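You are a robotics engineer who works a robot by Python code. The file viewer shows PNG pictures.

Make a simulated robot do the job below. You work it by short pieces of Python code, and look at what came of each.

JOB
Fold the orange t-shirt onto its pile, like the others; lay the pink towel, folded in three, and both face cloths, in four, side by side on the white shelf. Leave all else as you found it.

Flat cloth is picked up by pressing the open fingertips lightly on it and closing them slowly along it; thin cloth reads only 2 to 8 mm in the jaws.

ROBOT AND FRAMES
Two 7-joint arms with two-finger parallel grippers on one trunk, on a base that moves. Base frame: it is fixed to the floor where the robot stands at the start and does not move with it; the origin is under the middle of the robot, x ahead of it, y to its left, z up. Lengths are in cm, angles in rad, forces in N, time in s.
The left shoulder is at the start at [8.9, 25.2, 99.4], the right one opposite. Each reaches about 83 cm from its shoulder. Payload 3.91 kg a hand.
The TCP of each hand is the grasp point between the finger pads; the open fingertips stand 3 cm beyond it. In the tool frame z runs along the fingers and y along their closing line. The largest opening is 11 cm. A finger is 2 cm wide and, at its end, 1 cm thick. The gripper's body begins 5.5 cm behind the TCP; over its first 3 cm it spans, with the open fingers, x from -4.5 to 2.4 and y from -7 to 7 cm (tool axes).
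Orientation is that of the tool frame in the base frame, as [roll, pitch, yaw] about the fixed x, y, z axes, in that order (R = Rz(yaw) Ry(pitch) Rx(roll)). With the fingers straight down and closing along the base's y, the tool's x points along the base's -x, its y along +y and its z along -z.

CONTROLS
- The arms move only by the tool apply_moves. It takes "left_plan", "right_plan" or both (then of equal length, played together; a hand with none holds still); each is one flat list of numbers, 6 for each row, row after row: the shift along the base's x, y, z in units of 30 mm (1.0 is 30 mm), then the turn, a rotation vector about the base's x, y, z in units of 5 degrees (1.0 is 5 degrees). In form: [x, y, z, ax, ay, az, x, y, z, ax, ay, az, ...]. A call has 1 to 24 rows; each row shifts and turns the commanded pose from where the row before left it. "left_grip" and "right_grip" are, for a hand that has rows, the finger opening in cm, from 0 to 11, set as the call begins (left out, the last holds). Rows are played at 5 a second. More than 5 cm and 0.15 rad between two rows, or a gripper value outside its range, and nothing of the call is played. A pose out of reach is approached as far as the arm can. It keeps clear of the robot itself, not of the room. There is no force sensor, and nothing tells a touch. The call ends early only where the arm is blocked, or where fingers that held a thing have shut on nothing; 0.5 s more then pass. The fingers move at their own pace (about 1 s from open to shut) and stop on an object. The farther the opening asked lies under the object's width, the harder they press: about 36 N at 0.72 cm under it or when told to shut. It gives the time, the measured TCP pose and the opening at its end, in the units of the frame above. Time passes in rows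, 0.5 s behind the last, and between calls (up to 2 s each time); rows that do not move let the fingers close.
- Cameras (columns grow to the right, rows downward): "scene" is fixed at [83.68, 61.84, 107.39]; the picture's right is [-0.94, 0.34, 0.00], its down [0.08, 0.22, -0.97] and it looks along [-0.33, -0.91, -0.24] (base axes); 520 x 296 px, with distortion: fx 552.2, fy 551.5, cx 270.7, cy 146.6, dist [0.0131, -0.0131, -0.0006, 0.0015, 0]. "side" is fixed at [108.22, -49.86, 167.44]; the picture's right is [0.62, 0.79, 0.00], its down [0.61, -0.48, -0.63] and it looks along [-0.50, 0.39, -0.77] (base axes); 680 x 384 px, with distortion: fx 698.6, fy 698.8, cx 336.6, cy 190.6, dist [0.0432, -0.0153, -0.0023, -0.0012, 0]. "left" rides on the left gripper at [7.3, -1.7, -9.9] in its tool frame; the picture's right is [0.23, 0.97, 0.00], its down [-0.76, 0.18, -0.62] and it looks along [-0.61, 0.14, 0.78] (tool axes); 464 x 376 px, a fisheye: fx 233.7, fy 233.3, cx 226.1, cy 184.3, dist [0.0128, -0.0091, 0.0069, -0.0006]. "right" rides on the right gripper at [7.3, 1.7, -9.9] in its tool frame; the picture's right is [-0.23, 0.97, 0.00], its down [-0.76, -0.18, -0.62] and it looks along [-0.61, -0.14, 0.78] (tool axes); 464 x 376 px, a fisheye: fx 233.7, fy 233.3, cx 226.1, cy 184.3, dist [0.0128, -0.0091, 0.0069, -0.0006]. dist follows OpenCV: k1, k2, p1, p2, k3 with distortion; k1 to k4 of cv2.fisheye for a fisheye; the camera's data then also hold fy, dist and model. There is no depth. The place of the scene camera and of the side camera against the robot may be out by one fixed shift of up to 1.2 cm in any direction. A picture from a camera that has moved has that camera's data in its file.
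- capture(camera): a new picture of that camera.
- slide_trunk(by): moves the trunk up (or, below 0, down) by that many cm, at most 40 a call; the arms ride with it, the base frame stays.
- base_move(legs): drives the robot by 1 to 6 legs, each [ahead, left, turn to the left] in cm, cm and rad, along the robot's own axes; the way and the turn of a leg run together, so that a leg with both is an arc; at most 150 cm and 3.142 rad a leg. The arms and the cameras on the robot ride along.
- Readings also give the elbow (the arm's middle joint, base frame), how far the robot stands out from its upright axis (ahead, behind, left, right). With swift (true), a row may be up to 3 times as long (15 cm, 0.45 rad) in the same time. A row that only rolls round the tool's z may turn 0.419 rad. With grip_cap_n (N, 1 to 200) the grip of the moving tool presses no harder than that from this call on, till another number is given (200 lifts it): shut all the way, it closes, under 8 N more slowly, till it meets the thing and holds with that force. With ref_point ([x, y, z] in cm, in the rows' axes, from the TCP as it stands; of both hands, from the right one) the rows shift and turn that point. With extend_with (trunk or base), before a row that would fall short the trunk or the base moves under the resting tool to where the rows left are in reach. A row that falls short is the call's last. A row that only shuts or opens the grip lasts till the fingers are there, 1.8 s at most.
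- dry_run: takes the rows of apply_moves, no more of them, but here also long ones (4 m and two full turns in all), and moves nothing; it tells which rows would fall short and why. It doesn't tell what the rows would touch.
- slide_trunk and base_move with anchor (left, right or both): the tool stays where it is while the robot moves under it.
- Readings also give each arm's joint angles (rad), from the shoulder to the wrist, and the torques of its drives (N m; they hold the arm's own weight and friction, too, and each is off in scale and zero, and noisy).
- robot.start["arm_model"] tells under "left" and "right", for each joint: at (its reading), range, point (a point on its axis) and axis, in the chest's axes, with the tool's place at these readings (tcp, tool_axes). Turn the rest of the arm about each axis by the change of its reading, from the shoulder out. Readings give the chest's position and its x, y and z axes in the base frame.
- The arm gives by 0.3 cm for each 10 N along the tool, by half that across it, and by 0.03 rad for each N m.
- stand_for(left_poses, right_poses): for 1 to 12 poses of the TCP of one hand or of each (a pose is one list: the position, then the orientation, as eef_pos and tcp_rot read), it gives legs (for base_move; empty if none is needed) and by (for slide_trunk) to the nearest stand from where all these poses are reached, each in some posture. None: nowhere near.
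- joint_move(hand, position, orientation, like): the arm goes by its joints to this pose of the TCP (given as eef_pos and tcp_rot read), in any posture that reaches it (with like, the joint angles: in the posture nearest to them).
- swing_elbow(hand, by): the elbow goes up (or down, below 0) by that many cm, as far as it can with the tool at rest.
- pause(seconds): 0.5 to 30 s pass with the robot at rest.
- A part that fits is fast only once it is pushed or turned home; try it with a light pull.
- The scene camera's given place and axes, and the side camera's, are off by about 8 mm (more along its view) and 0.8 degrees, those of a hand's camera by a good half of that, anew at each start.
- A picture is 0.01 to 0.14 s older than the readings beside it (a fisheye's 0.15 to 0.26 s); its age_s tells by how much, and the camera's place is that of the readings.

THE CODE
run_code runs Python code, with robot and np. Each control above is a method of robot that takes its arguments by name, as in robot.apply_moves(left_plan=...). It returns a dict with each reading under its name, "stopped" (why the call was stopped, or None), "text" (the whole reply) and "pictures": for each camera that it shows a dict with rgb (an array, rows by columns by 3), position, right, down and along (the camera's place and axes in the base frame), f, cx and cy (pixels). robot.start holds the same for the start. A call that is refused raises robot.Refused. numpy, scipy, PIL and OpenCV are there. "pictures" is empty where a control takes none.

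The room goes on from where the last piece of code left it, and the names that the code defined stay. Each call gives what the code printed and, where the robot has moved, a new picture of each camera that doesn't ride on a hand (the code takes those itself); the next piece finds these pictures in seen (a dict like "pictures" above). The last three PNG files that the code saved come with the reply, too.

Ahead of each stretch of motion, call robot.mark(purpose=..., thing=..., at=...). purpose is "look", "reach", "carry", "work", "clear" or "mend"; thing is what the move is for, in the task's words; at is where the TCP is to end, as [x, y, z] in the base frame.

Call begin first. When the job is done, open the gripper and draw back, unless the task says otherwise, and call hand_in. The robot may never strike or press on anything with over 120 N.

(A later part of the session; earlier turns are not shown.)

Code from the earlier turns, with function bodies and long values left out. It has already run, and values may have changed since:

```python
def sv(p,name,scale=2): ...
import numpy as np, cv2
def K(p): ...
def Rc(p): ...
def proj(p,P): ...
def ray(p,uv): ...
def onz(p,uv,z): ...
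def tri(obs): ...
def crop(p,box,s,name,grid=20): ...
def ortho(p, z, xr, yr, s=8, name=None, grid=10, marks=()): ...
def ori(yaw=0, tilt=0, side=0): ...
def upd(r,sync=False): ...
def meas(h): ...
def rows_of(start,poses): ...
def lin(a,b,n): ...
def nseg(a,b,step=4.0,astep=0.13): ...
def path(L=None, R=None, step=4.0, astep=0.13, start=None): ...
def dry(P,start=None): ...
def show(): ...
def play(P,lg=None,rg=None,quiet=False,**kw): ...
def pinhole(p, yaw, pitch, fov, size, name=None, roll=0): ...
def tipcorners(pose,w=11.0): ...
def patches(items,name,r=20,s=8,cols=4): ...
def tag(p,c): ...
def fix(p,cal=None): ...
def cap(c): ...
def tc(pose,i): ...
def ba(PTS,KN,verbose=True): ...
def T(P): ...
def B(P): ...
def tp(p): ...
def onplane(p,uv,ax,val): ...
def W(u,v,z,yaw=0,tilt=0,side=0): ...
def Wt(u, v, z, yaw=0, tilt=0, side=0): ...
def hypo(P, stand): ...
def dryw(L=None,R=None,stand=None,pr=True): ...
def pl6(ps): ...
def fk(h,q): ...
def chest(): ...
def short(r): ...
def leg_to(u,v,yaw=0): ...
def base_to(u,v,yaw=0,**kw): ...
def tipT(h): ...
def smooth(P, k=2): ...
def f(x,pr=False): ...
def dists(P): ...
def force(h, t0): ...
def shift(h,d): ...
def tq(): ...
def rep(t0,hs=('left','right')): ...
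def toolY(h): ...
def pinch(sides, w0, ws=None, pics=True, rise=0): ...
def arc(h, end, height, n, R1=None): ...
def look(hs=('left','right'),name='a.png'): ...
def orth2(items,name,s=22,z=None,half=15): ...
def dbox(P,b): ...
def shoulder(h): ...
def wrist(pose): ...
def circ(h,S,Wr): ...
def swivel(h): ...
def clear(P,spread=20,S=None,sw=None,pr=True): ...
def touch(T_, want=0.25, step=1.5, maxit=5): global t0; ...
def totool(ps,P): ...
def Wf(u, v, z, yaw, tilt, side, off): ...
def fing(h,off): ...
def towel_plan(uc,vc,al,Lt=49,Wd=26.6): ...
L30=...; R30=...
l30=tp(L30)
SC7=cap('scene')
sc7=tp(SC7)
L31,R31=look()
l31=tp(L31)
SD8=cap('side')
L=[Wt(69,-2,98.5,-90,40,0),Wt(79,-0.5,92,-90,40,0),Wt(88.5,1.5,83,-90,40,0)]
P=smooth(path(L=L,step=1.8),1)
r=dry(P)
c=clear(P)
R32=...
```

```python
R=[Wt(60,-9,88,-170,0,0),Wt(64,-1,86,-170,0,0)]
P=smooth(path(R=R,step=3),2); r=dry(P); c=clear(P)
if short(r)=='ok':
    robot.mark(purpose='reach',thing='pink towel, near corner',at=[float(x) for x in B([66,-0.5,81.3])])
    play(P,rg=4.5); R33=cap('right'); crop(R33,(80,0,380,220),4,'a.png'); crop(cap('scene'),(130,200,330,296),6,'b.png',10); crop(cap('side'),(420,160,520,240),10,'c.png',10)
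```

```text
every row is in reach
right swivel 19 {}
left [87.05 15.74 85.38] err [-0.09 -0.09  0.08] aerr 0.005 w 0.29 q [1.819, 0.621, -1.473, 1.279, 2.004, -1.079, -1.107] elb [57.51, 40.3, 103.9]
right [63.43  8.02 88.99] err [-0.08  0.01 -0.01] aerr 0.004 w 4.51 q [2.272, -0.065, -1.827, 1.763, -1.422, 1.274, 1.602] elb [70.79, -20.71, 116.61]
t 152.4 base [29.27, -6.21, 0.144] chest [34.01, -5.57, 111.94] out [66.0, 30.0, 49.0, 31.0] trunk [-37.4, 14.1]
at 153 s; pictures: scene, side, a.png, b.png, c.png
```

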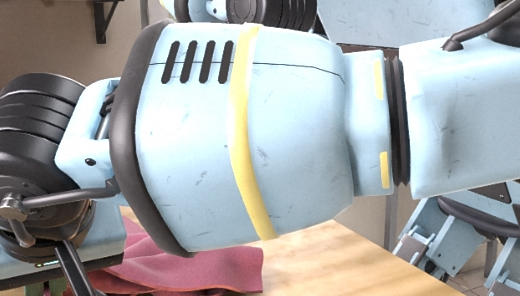

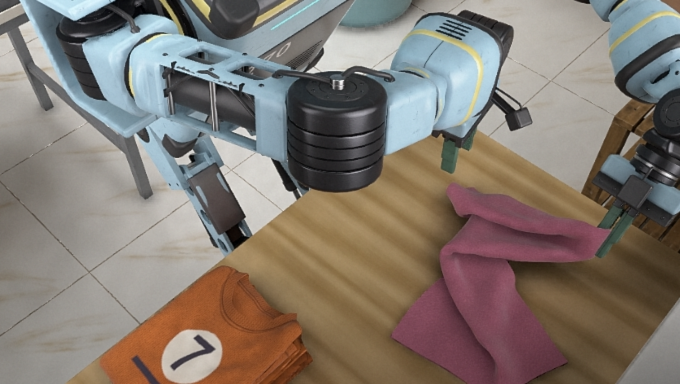

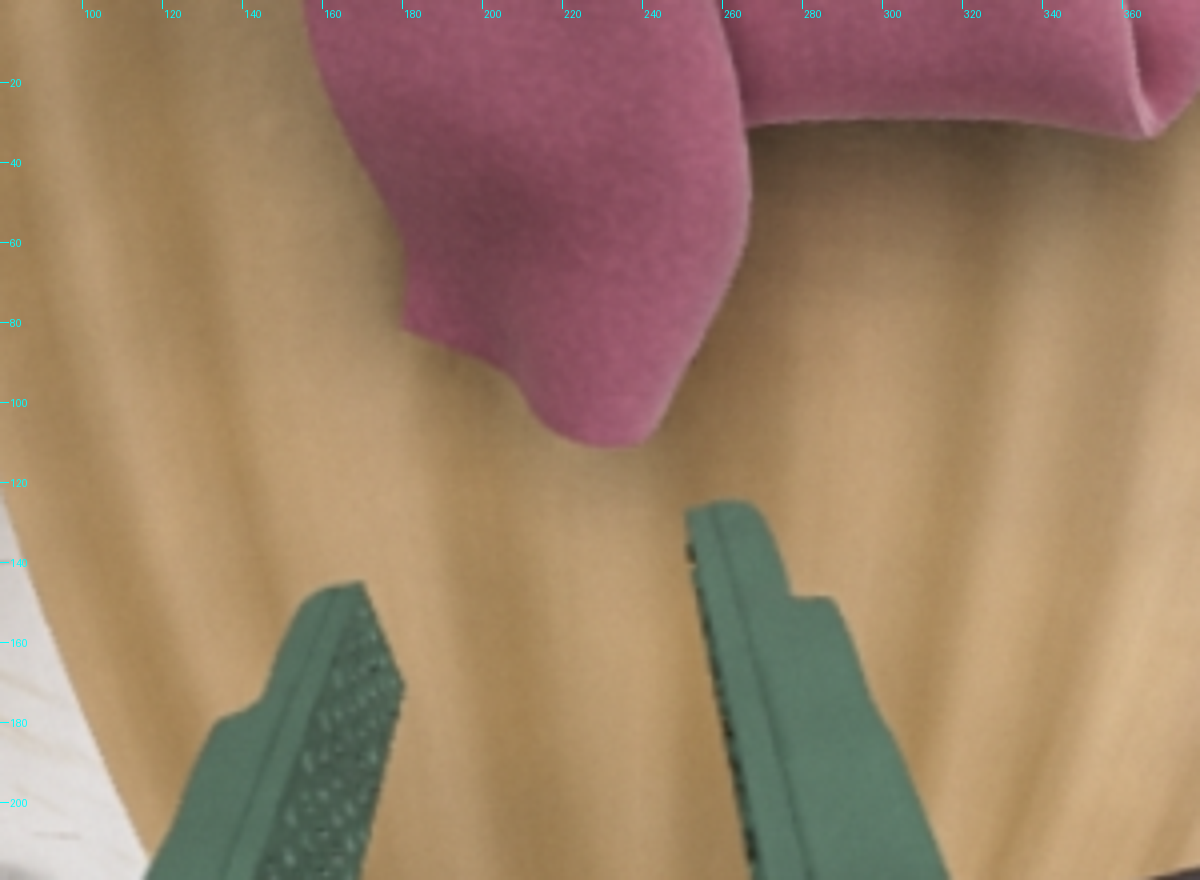

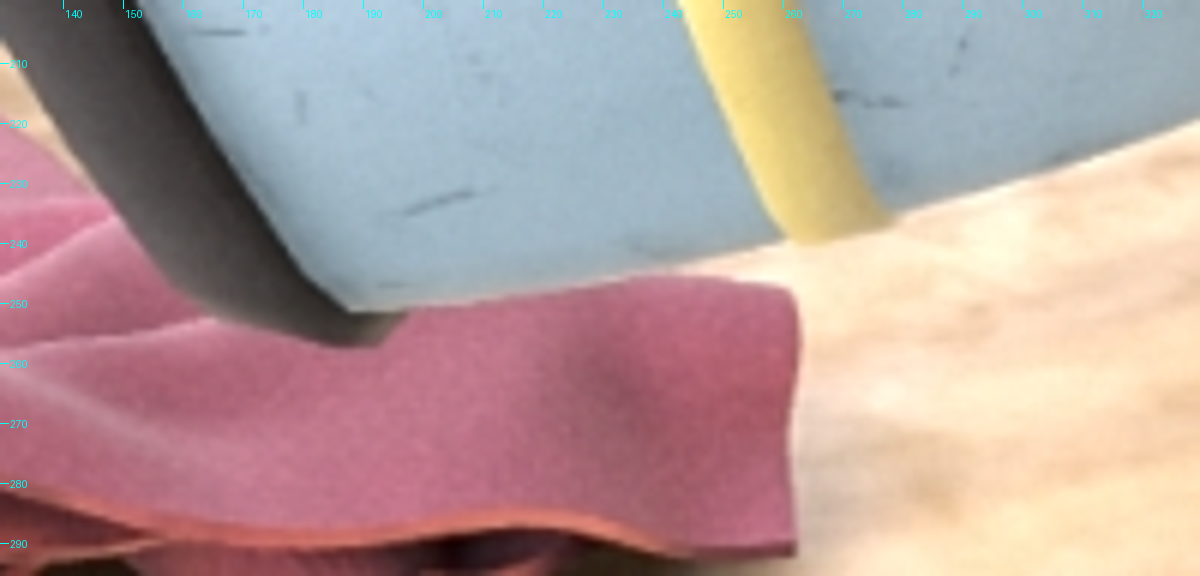

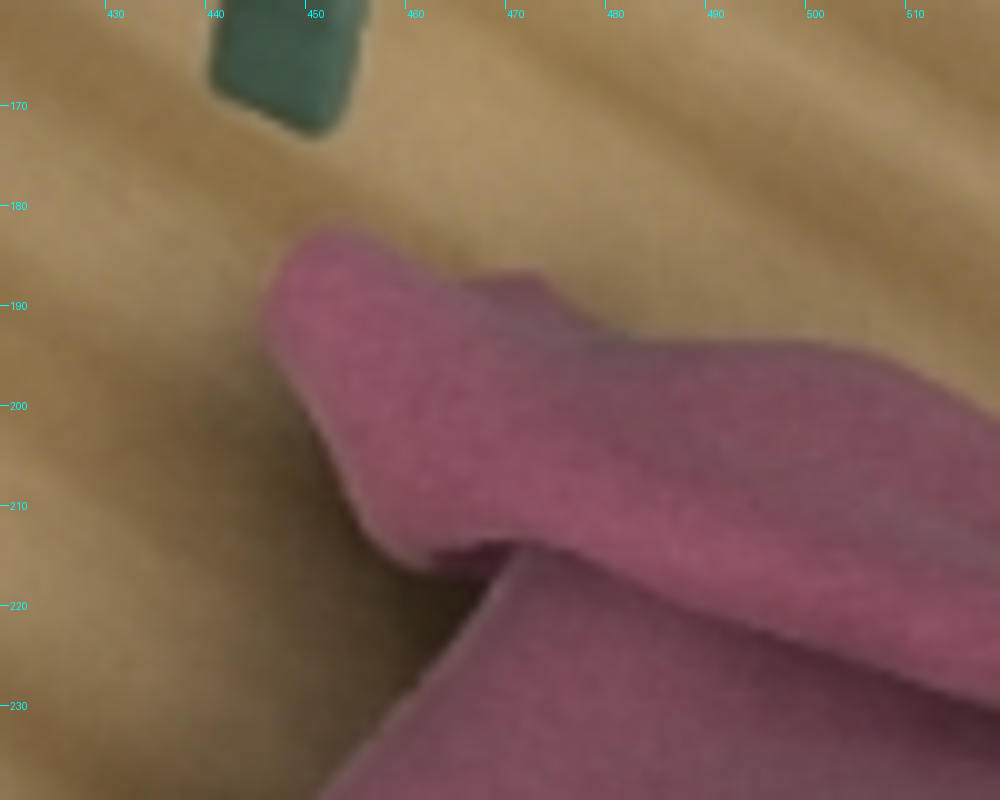

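```python
SC8,SD9=cap('scene'),cap('side')
print('corner',tri([(tp(R33),(180,82)),(tp(SC8),(262,290)),(tp(SD9),(473,187))]),onz(tp(R33),(180,82),78.35).round(2))
print('arch',tri([(tp(R33),(230,110)),(tp(SC8),(262,250)),(tp(SD9),(451,183))]),tri([(tp(R33),(230,110)),(tp(R32),(15,72))]))
print('kink',tri([(tp(R33),(266,55)),(tp(SD9),(460,216))]))
orth2([(R33,(68,-1),[])],'a.png',z=78.35,half=8,s=50)
```

```text
corner (array([66.85,  2.1 , 78.05]), array([0.56, 0.4 , 0.25])) [[66.35  2.   78.35]]
arch (array([64.92, -1.84, 80.92]), array([0.46, 0.34, 0.23])) (array([64.36, -1.98, 80.71]), array([0.02, 0.02]))
kink (array([68.9 , -4.77, 79.15]), array([0.6, 0.6]))
at 153 s; pictures: a.png
```

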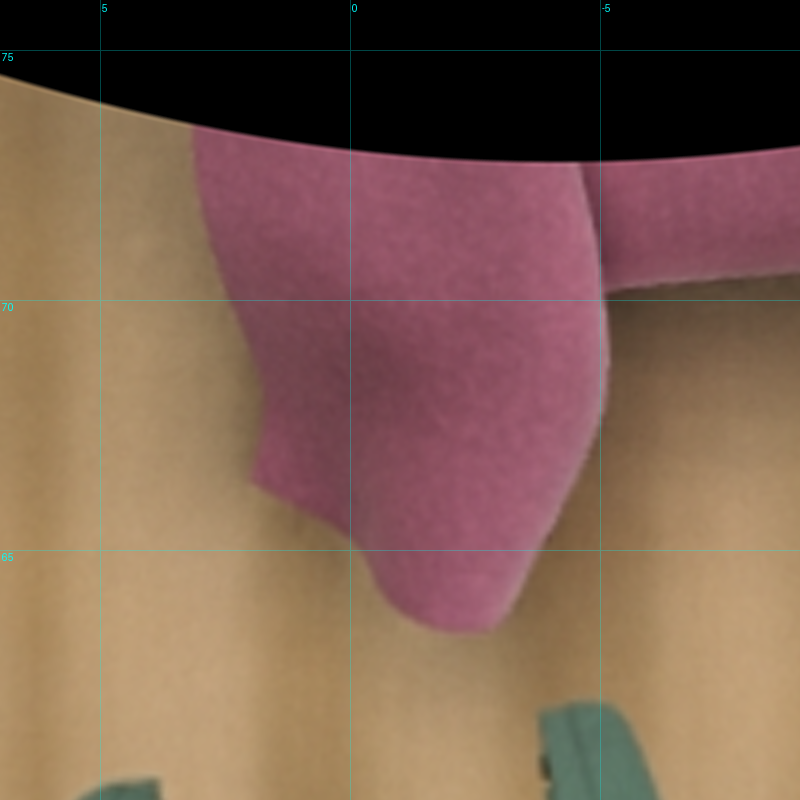

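```python
play(path(R=[Wt(66.7,-0.2,83,-170)],step=2.2),rg=3.2,quiet=True)
touch({'right':Wt(66.7,-0.2,78.1,-170,0)},want=0.2)
pinch({'right':1},3.2,[2.2,1.2,0]); L34,R34=look()
```

```text
right tip [66.67 -0.22 78.57] dz 0.47 F [ 1.  -3.8 12.3] w 3.2;
  right tip [66.68 -0.22 78.61] dz 0.24 F [ 1.  -0.1  5.7] w 3.2;
  right tip [66.78 -0.62 78.65] dz 0.28 F [0.4 1.5 6.1] w 2.18;
  right tip [66.86 -1.07 78.65] dz 0.28 F [0.4 2.  5.9] w 1.18;
  right tip [66.93 -1.43 78.62] dz 0.25 F [ 2.  -0.2  6.6] w 0.42;
at 157 s; pictures: scene, side, p.png, a.png
```

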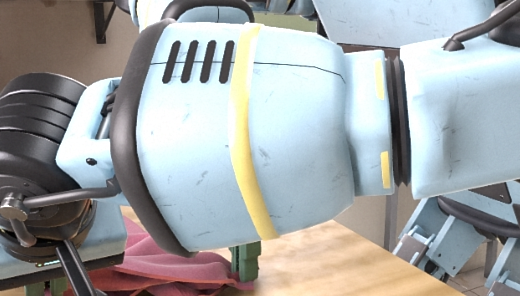

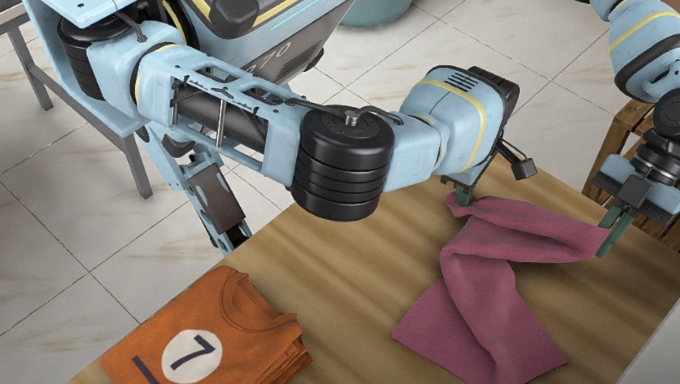

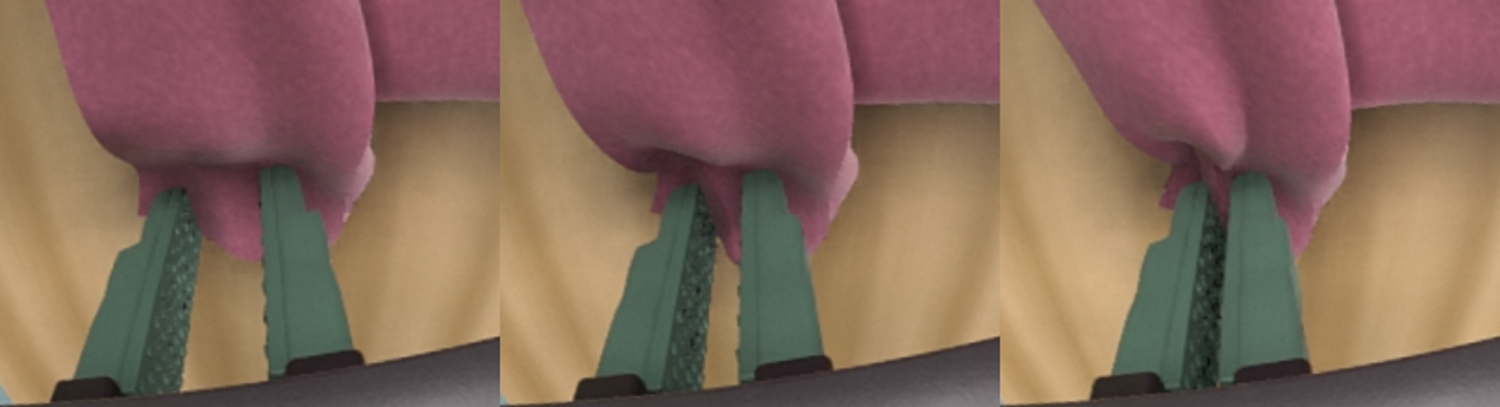

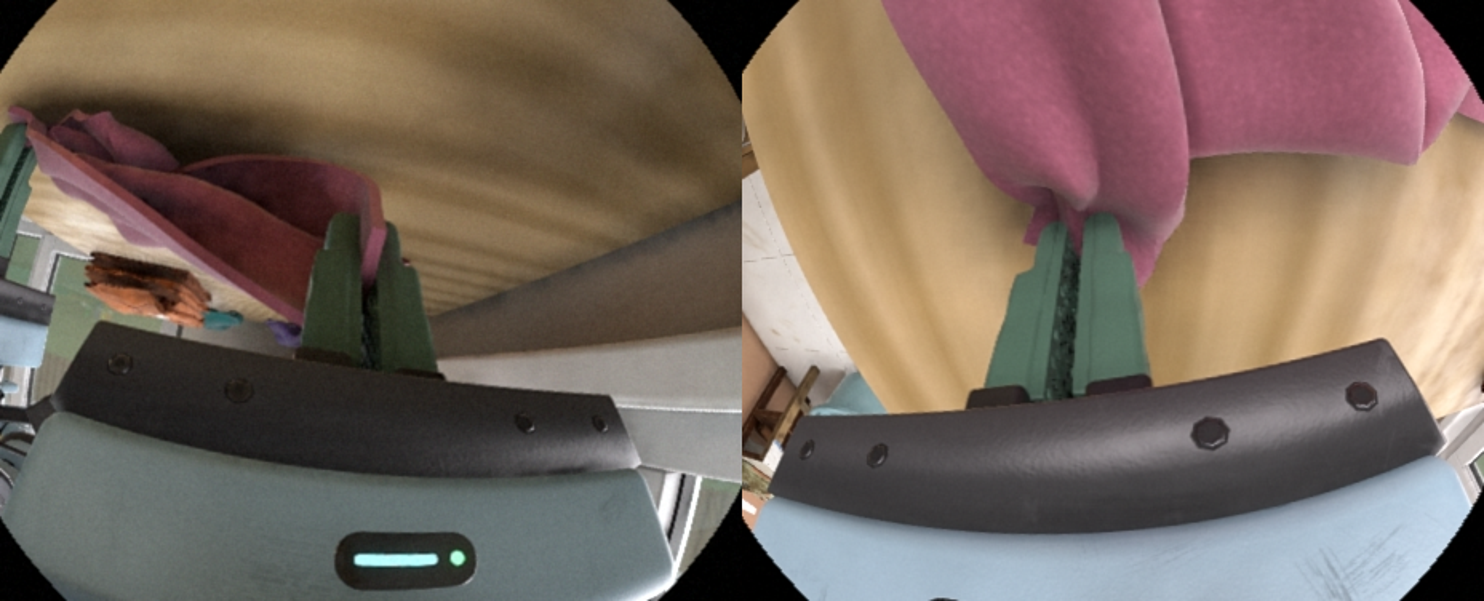

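```python
print(tipT('left'),tipT('right'))
def pair(cu,cv,z,ang,tl,sd,sep=21.5,dz=1.5):
    e=np.array([np.cos(np.radians(ang)),np.sin(np.radians(ang))])*sep/2
    return Wt(cu+e[0],cv+e[1],z+dz/2,ang-90,tl,0),Wt(cu-e[0],cv-e[1],z-dz/2,ang-178,0,sd)
up=[pair(77.5,-2,89,12,38,0,21.5,2.5),pair(79,-6,102,35,38,12),pair(85,-9.5,115,68,40,28),pair(92,-10.5,124,90,42,38)]
dn=[pair(88,-10.5,117,90,38,32),pair(74,-10.5,103,90,25,18),pair(62,-10.5,93,90,8,2),pair(68,-10.5,90,90,8,0),pair(74,-10.5,81,90,8,-5)]
Pall=path(L=[a for a,b in up+dn],R=[b for a,b in up+dn],step=3.5); r=dry(Pall); c=clear(Pall)
P=smooth(path(L=[a for a,b in up],R=[b for a,b in up],step=2.8,astep=0.12),2)
sp=[np.linalg.norm(a[0]+a[1].apply([0,0,3])-b[0]-b[1].apply([0,0,3])) for a,b in zip(P['left'],P['right'])]; print(np.round(sp,1))
if short(r)=='ok' and c>1 and max(sp)<22.3:
    robot.mark(purpose='work',thing='pink towel, lift it to hang straight',at=[float(x) for x in up[-1][0][0]])
    play(P); look()
```

```text
[88.33469951  1.41744217 83.09164867] [66.93477611 -1.42678346 78.62002453]
every row is in reach
left swivel -4 {}
right swivel 18 {}
[22.1 21.9 21.8 21.6 21.4 21.3 21.2 21.2 21.3 21.3 21.1 20.9 20.7 20.7 20.9 21.1 21.3 21.3 21.2 21.2 21.3 21.6]
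left [ 88.91  12.84 127.02] err [-0.15 -0.06  0.04] aerr 0.003 w 0.29 q [2.704, 0.358, -1.58, 1.325, 1.48, -1.503, 0.972] elb [56.88, 32.1, 129.7]
right [ 92.26  -8.49 125.66] err [ 0.   -0.06  0.05] aerr 0.003 w 0.42 q [2.672, 0.365, -1.564, 1.293, -1.62, 1.52, -0.668] elb [67.0, -35.49, 128.81]
t 162.2 base [29.27, -6.21, 0.144] chest [34.03, -5.55, 111.81] out [66.0, 30.0, 41.0, 41.0] trunk [-37.4, 14.1]
at 162 s; pictures: scene, side, a.png
```

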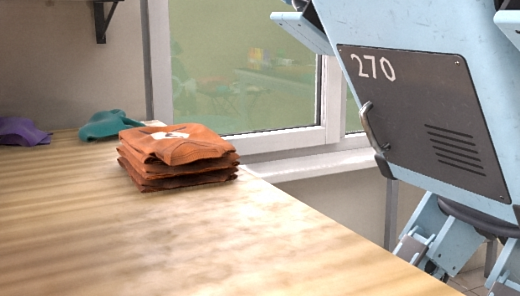

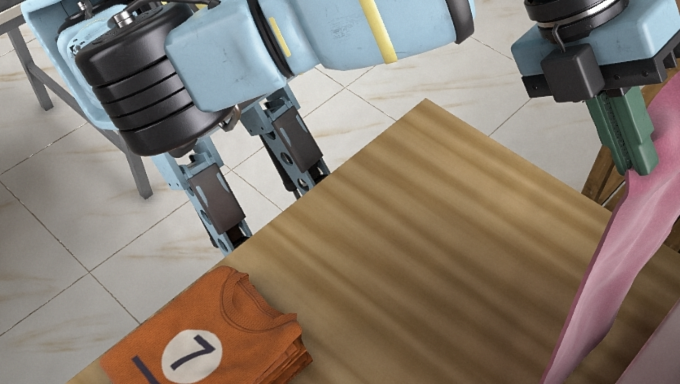

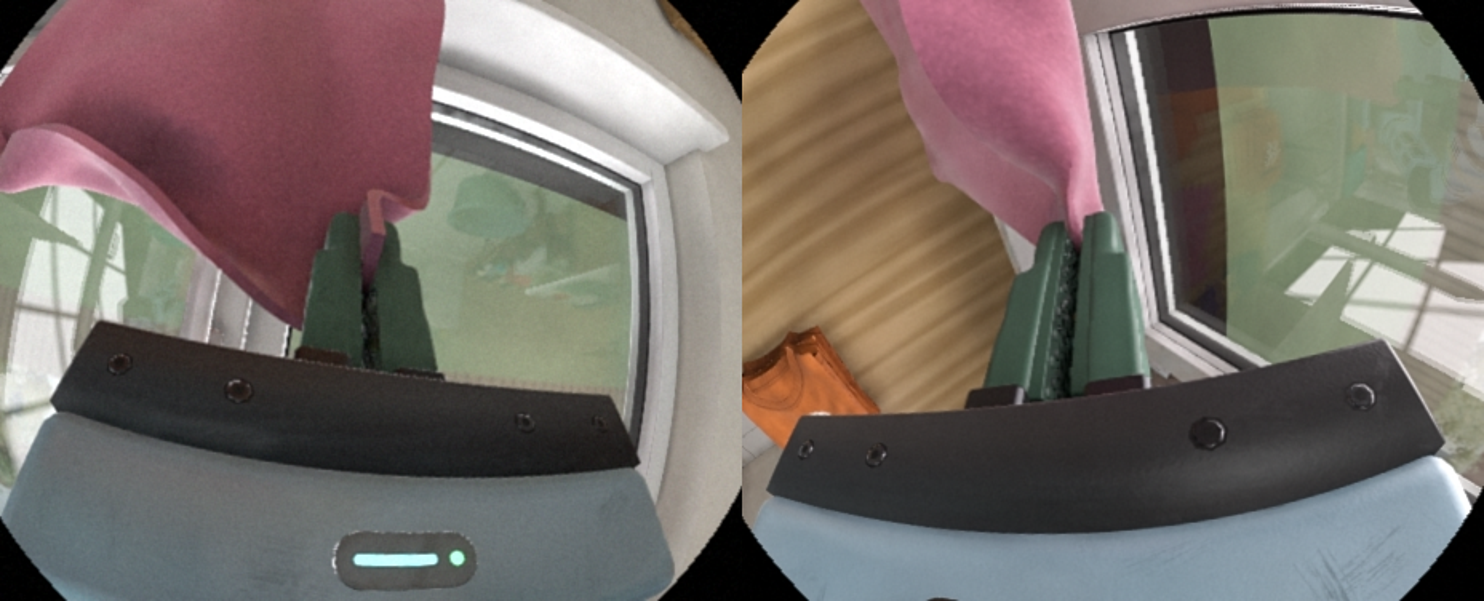

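```python
dn=[pair(90,-10.5,119.5,90,40,35),pair(85.5,-10.5,115,90,36,30),pair(76,-10.5,104,90,27,20)]
P=smooth(path(L=[a for a,b in dn],R=[b for a,b in dn],step=2.0,astep=0.1),1); r=dry(P); c=clear(P)
if short(r)=='ok' and c>1:
    robot.mark(purpose='work',thing='pink towel, lay it flat',at=[float(x) for x in pair(63,-10.5,93,90,8,2)[0][0]])
    play(P); L35,R35=look(); orth2([(cap('side'),(85,-12),[]),(R35,(85,-12),[])],'b.png',z=78.3,half=20,s=17)
```

```text
every row is in reach
left swivel 12 {}
right swivel 9 {}
left [ 73.69  10.65 107.48] err [-0.17 -0.09  0.06] aerr 0.006 w 0.29 q [2.548, 0.583, -1.635, 2.101, 1.539, -1.513, 1.517] elb [56.1, 38.99, 124.01]
right [ 77.22 -10.66 106.13] err [-0.   -0.12  0.06] aerr 0.004 w 0.42 q [2.52, 0.59, -1.651, 2.032, -1.513, 1.503, -0.169] elb [67.9, -42.4, 123.2]
t 167.9 base [29.27, -6.22, 0.144] chest [34.03, -5.57, 111.81] out [51.0, 30.0, 47.0, 47.0] trunk [-37.4, 14.1]
at 168 s; pictures: scene, side, a.png, b.png
```

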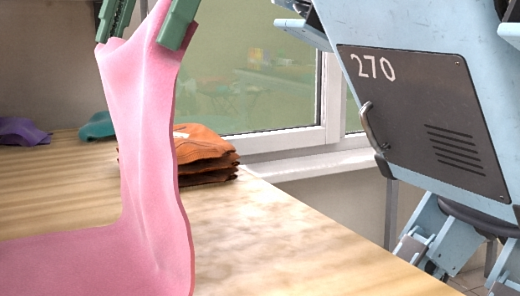

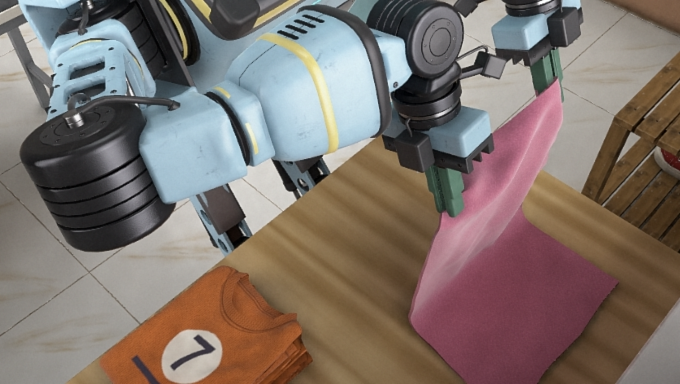

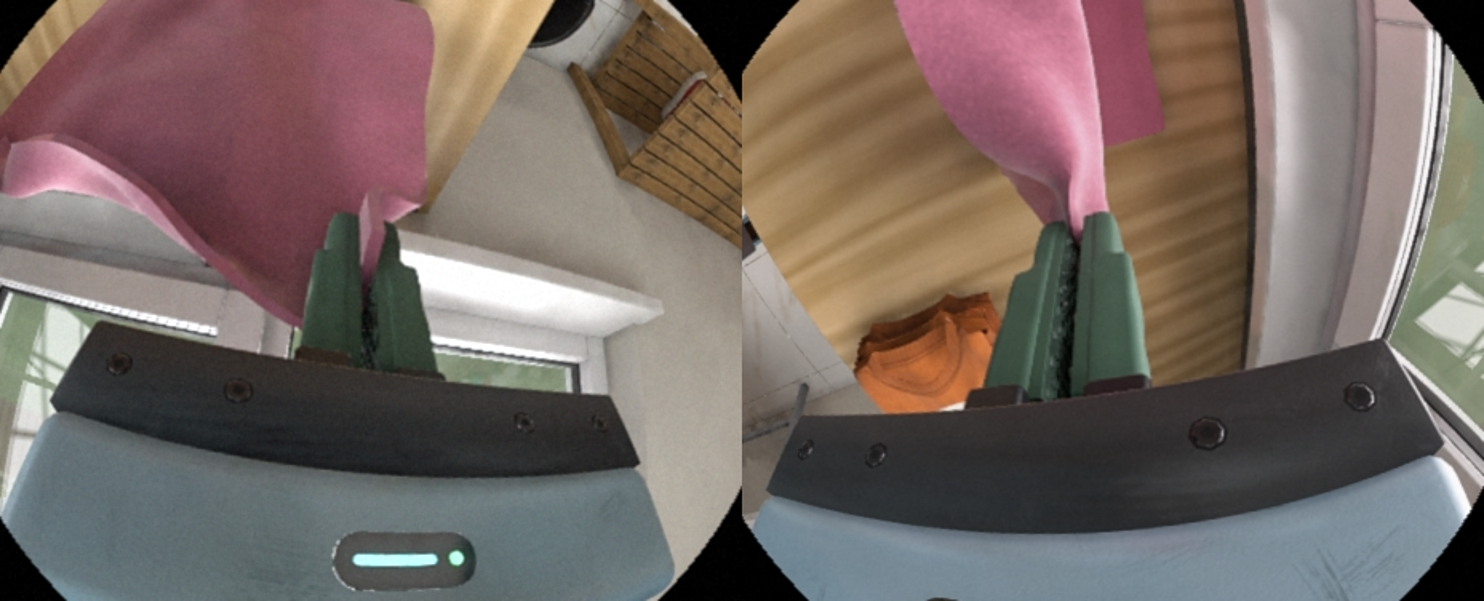

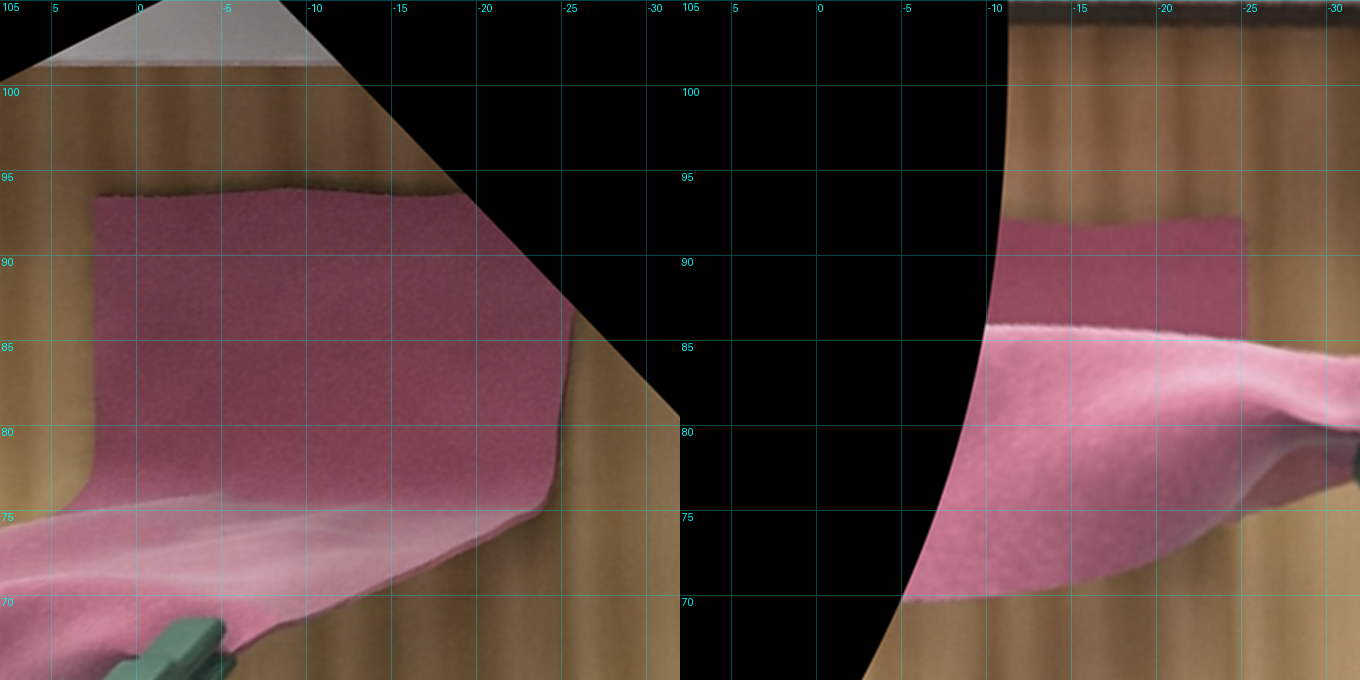

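```python
L=[Wt(68,0.8,97,-45,8,6),Wt(60.5,1.4,90,-90,-6,4)]
R=[Wt(68,-21.6,95.5,-89,0,10),Wt(60,-22.2,88,-90,0,3)]
P=smooth(path(L=L,R=R,step=2.0,astep=0.12),1); r=dry(P); c=clear(P)
if short(r)=='ok' and c>1:
    play(P); L36,R36=look(); orth2([(cap('side'),(75,-12),[]),(L36,(70,-8),[])],'b.png',z=78.3,half=20,s=17)
```

```text
every row is in reach
left swivel 13 {}
right swivel 12 {}
left [59.42  9.5  93.07] err [-0.12 -0.05  0.09] aerr 0.007 w 0.29 q [2.3, 0.522, -1.742, 2.396, 1.627, -1.513, 0.276] elb [59.6, 37.69, 117.1]
right [ 62.35 -13.7   91.02] err [-0.02 -0.13  0.02] aerr 0.006 w 0.42 q [2.285, 0.616, -1.808, 2.445, -1.6, 1.375, 0.244] elb [69.69, -43.0, 116.11]
t 172.5 base [29.27, -6.22, 0.144] chest [34.02, -5.58, 111.88] out [43.0, 30.0, 46.0, 49.0] trunk [-37.4, 14.1]
at 173 s; pictures: scene, side, a.png, b.png
```

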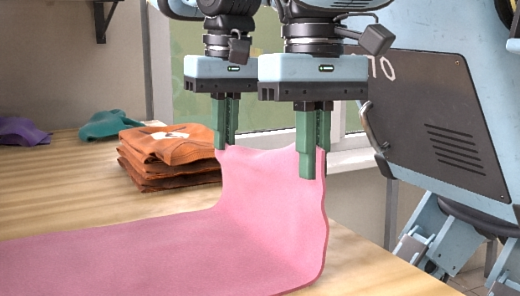

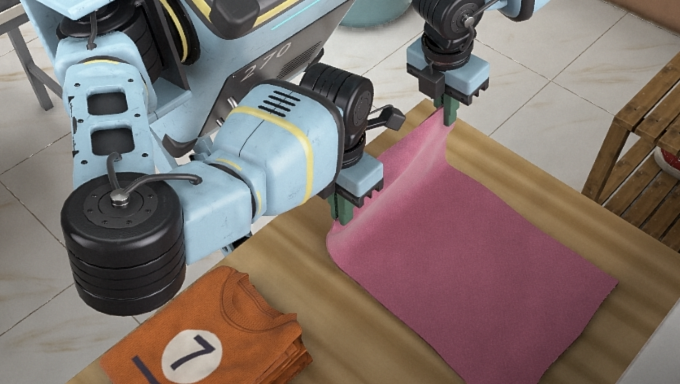

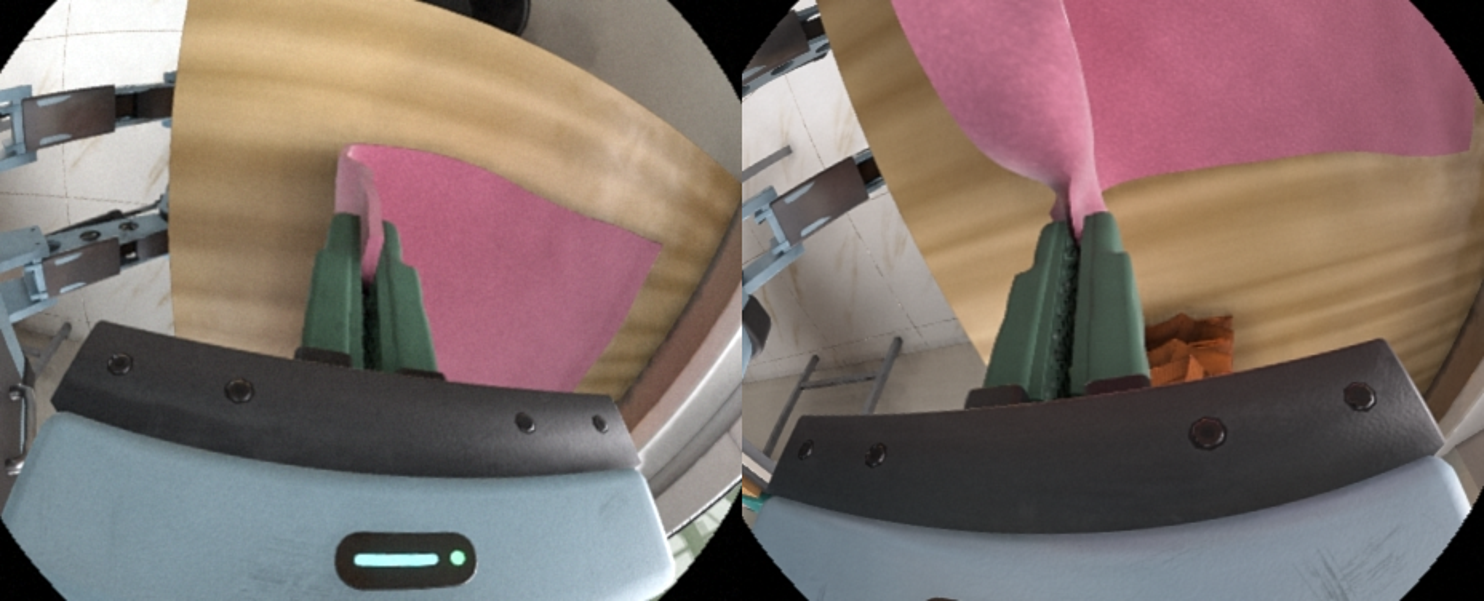

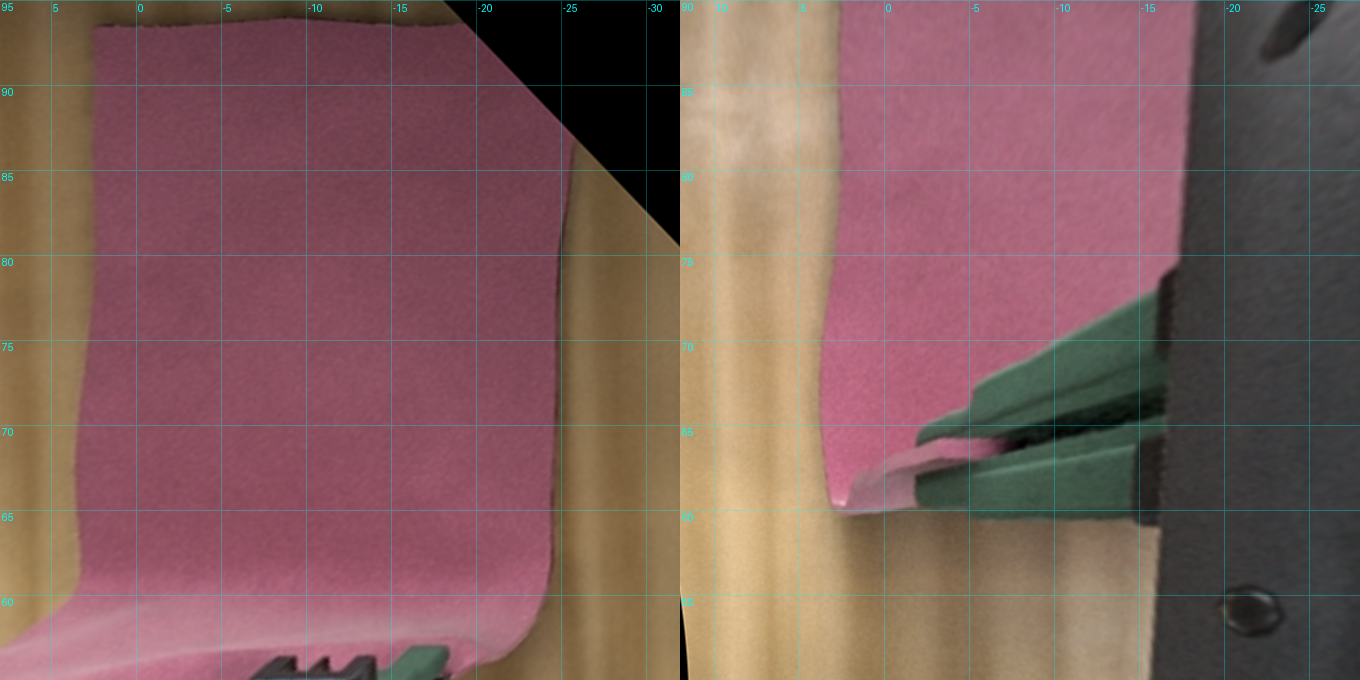

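```python
L=[Wt(64.5,1.5,89,-90,-6,-4),Wt(68.5,1.6,87,-90,-6,-14),Wt(71.7,1.6,83.5,-90,-6,-24),Wt(73.2,1.6,80.4,-90,-6,-30)]
R=[Wt(63.5,-22.3,87,-90,0,0),Wt(66.7,-22.4,85.5,-90,0,-3),Wt(69.3,-22.5,82.7,-90,0,-5),Wt(70.7,-22.5,80.0,-90,0,-6)]
P=smooth(path(L=L,R=R,step=1.6,astep=0.1),1); r=dry(P); c=clear(P)
if short(r)=='ok' and c>1:
    robot.mark(purpose='work',thing='pink towel, first fold',at=[float(x) for x in L[-1][0]])
    play(P); L37,R37=look(); orth2([(cap('side'),(75,-12),[]),(L37,(75,-8),[])],'b.png',z=78.8,half=20,s=17)
```

```text
every row is in reach
left swivel 11 {}
right swivel 12 {}
left [73.62 11.67 83.03] err [-0.15 -0.14  0.05] aerr 0.005 w 0.29 q [2.002, 0.353, -1.806, 1.395, 1.943, -1.655, -0.531] elb [62.8, 32.8, 107.7]
right [ 73.49 -12.43  82.98] err [ 0.02 -0.13 -0.  ] aerr 0.005 w 0.42 q [2.103, 0.567, -1.88, 1.932, -1.553, 1.306, -0.227] elb [70.81, -41.41, 110.71]
t 176.0 base [29.27, -6.22, 0.144] chest [34.02, -5.56, 111.85] out [62.0, 30.0, 41.0, 47.0] trunk [-37.4, 14.1]
at 176 s; pictures: scene, side, a.png, b.png
```

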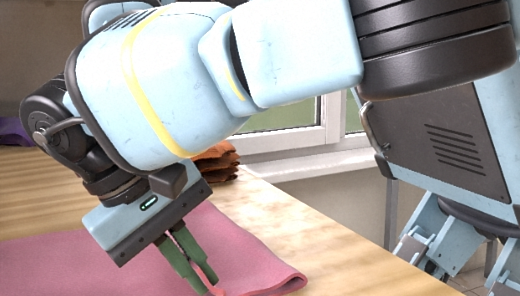

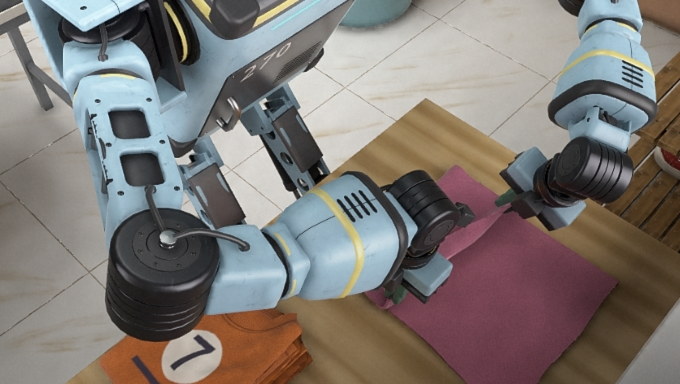

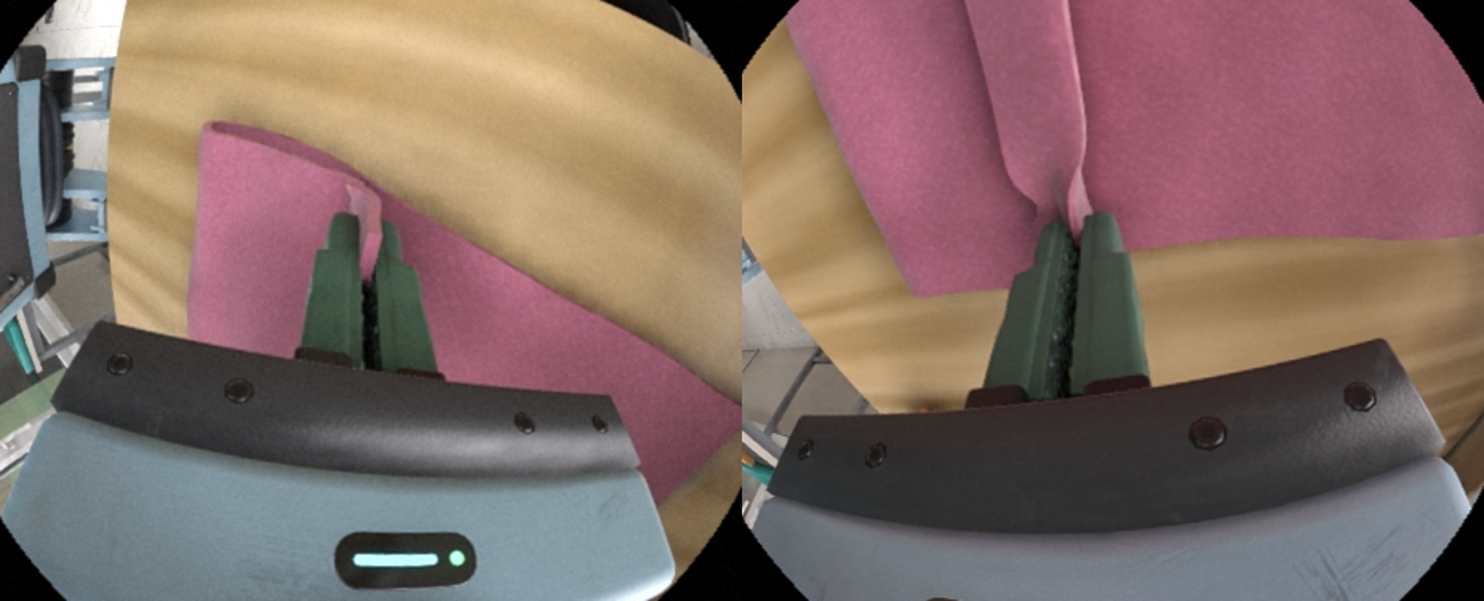

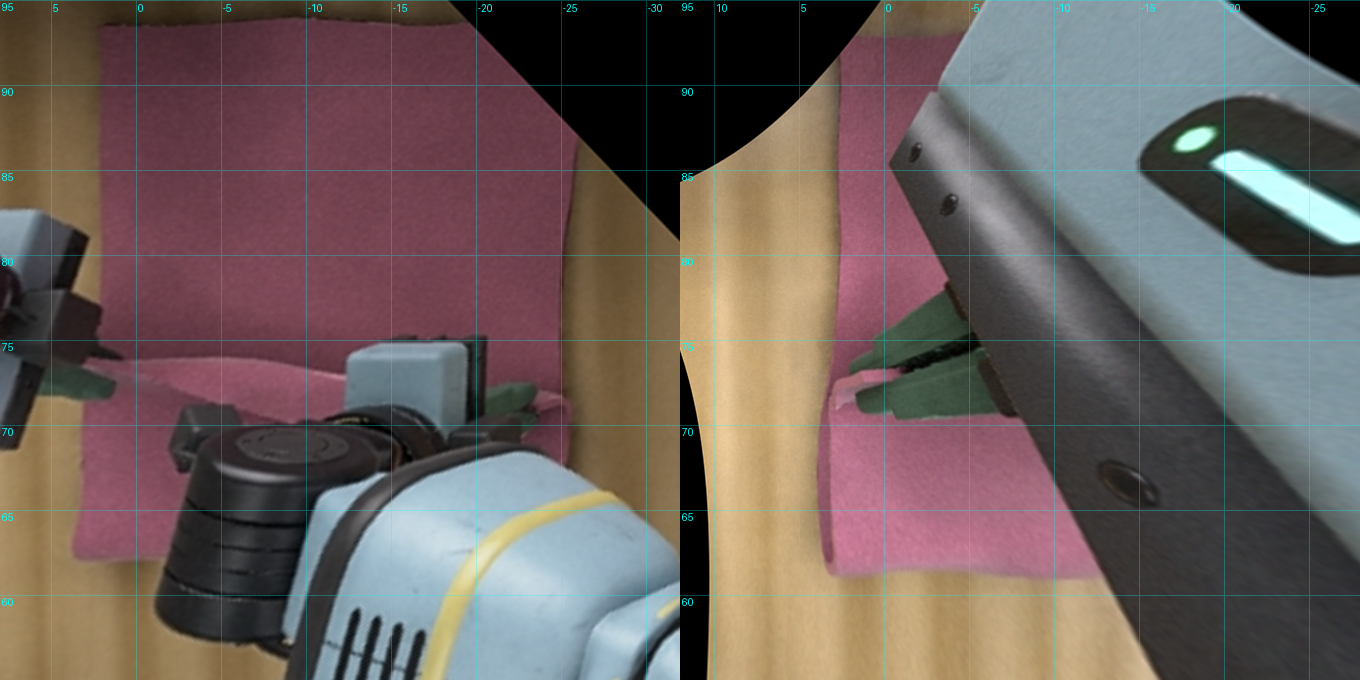

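```python
print(onz(tp(R37),[(109,186),(30,18)],78.9).round(1))
robot.mark(purpose='clear',thing='pink towel, let go of the first flap',at=[float(x) for x in B([79,-22.5,83])])
play(path(L=[shift('left',[0.9,0,-0.1])],R=[shift('right',[1.2,0,0])],step=0.7),lg=2.4,rg=3.0,quiet=True)
L=[Wt(79,1.6,81,-90,-6,-22)]; R=[Wt(78.5,-22.5,79.9,-90,0,-3)]
P=path(L=L,R=R,step=1.2); play(P,quiet=True); L38,R38=look()
orth2([(cap('side'),(75,-12),[]),(R38,(78,-18),[])],'b.png',z=78.8,half=20,s=17)
```

```text
[[ 61.  -24.8  78.9]
 [ 61.1 -10.4  78.9]]
at 179 s; pictures: scene, side, a.png, b.png
```

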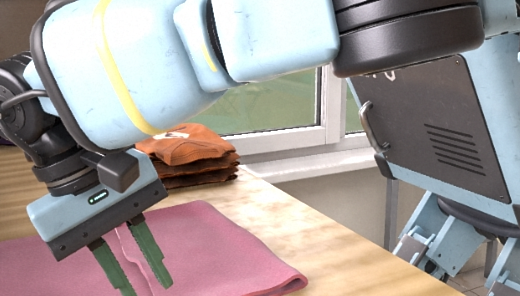

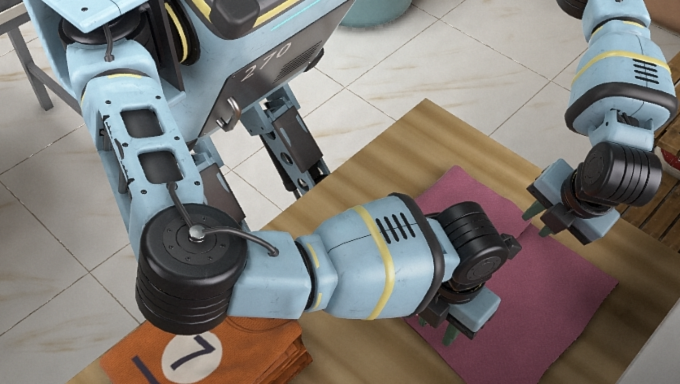

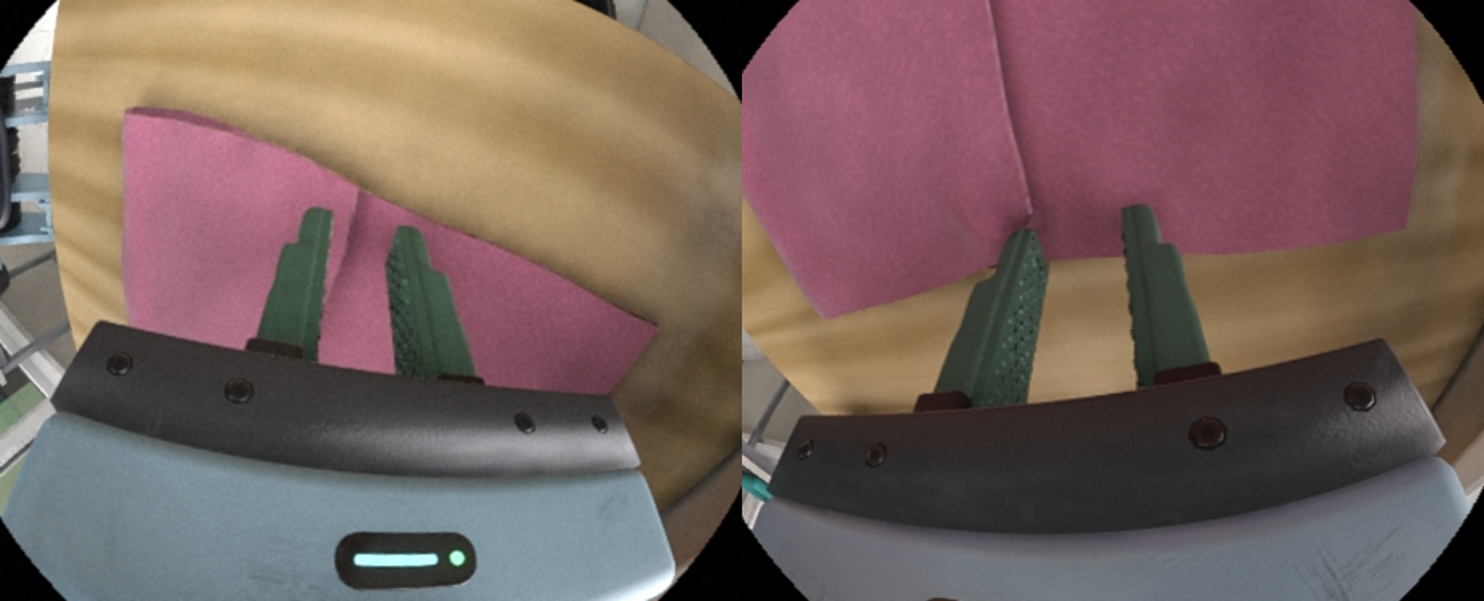

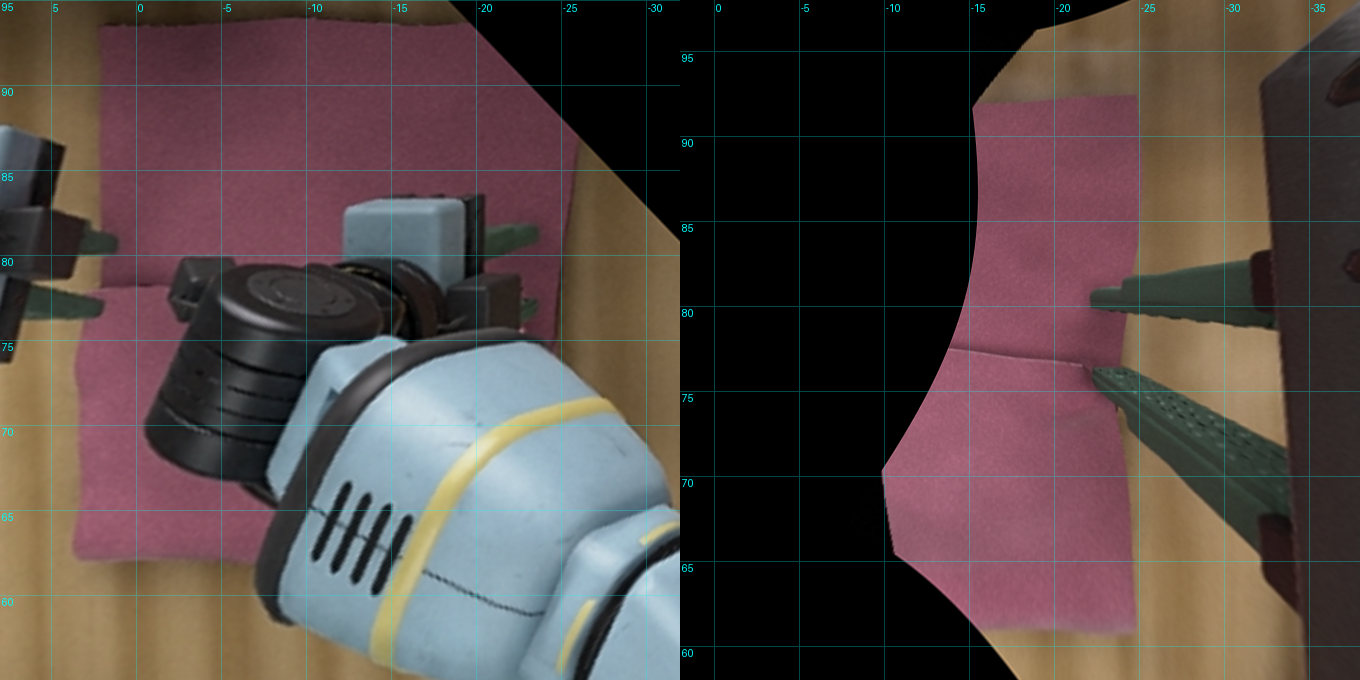

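```python
orth2([(L38,(77,-6),[]),(R38,(77,-18),[])],'b.png',z=78.7,half=17,s=20)
print(onz(tp(L38),[(411,203),(224,117),(78,68)],78.6).round(1),onz(tp(R38),[(415,143),(180,133),(52,198)],78.5).round(1))
```

```text
[[92.9  2.8 78.6]
 [77.4  2.8 78.6]
 [60.8  3.3 78.6]] [[ 92.8 -25.1  78.5]
 [ 76.4 -21.7  78.5]
 [ 60.8 -24.8  78.5]]
at 179 s; pictures: b.png
```

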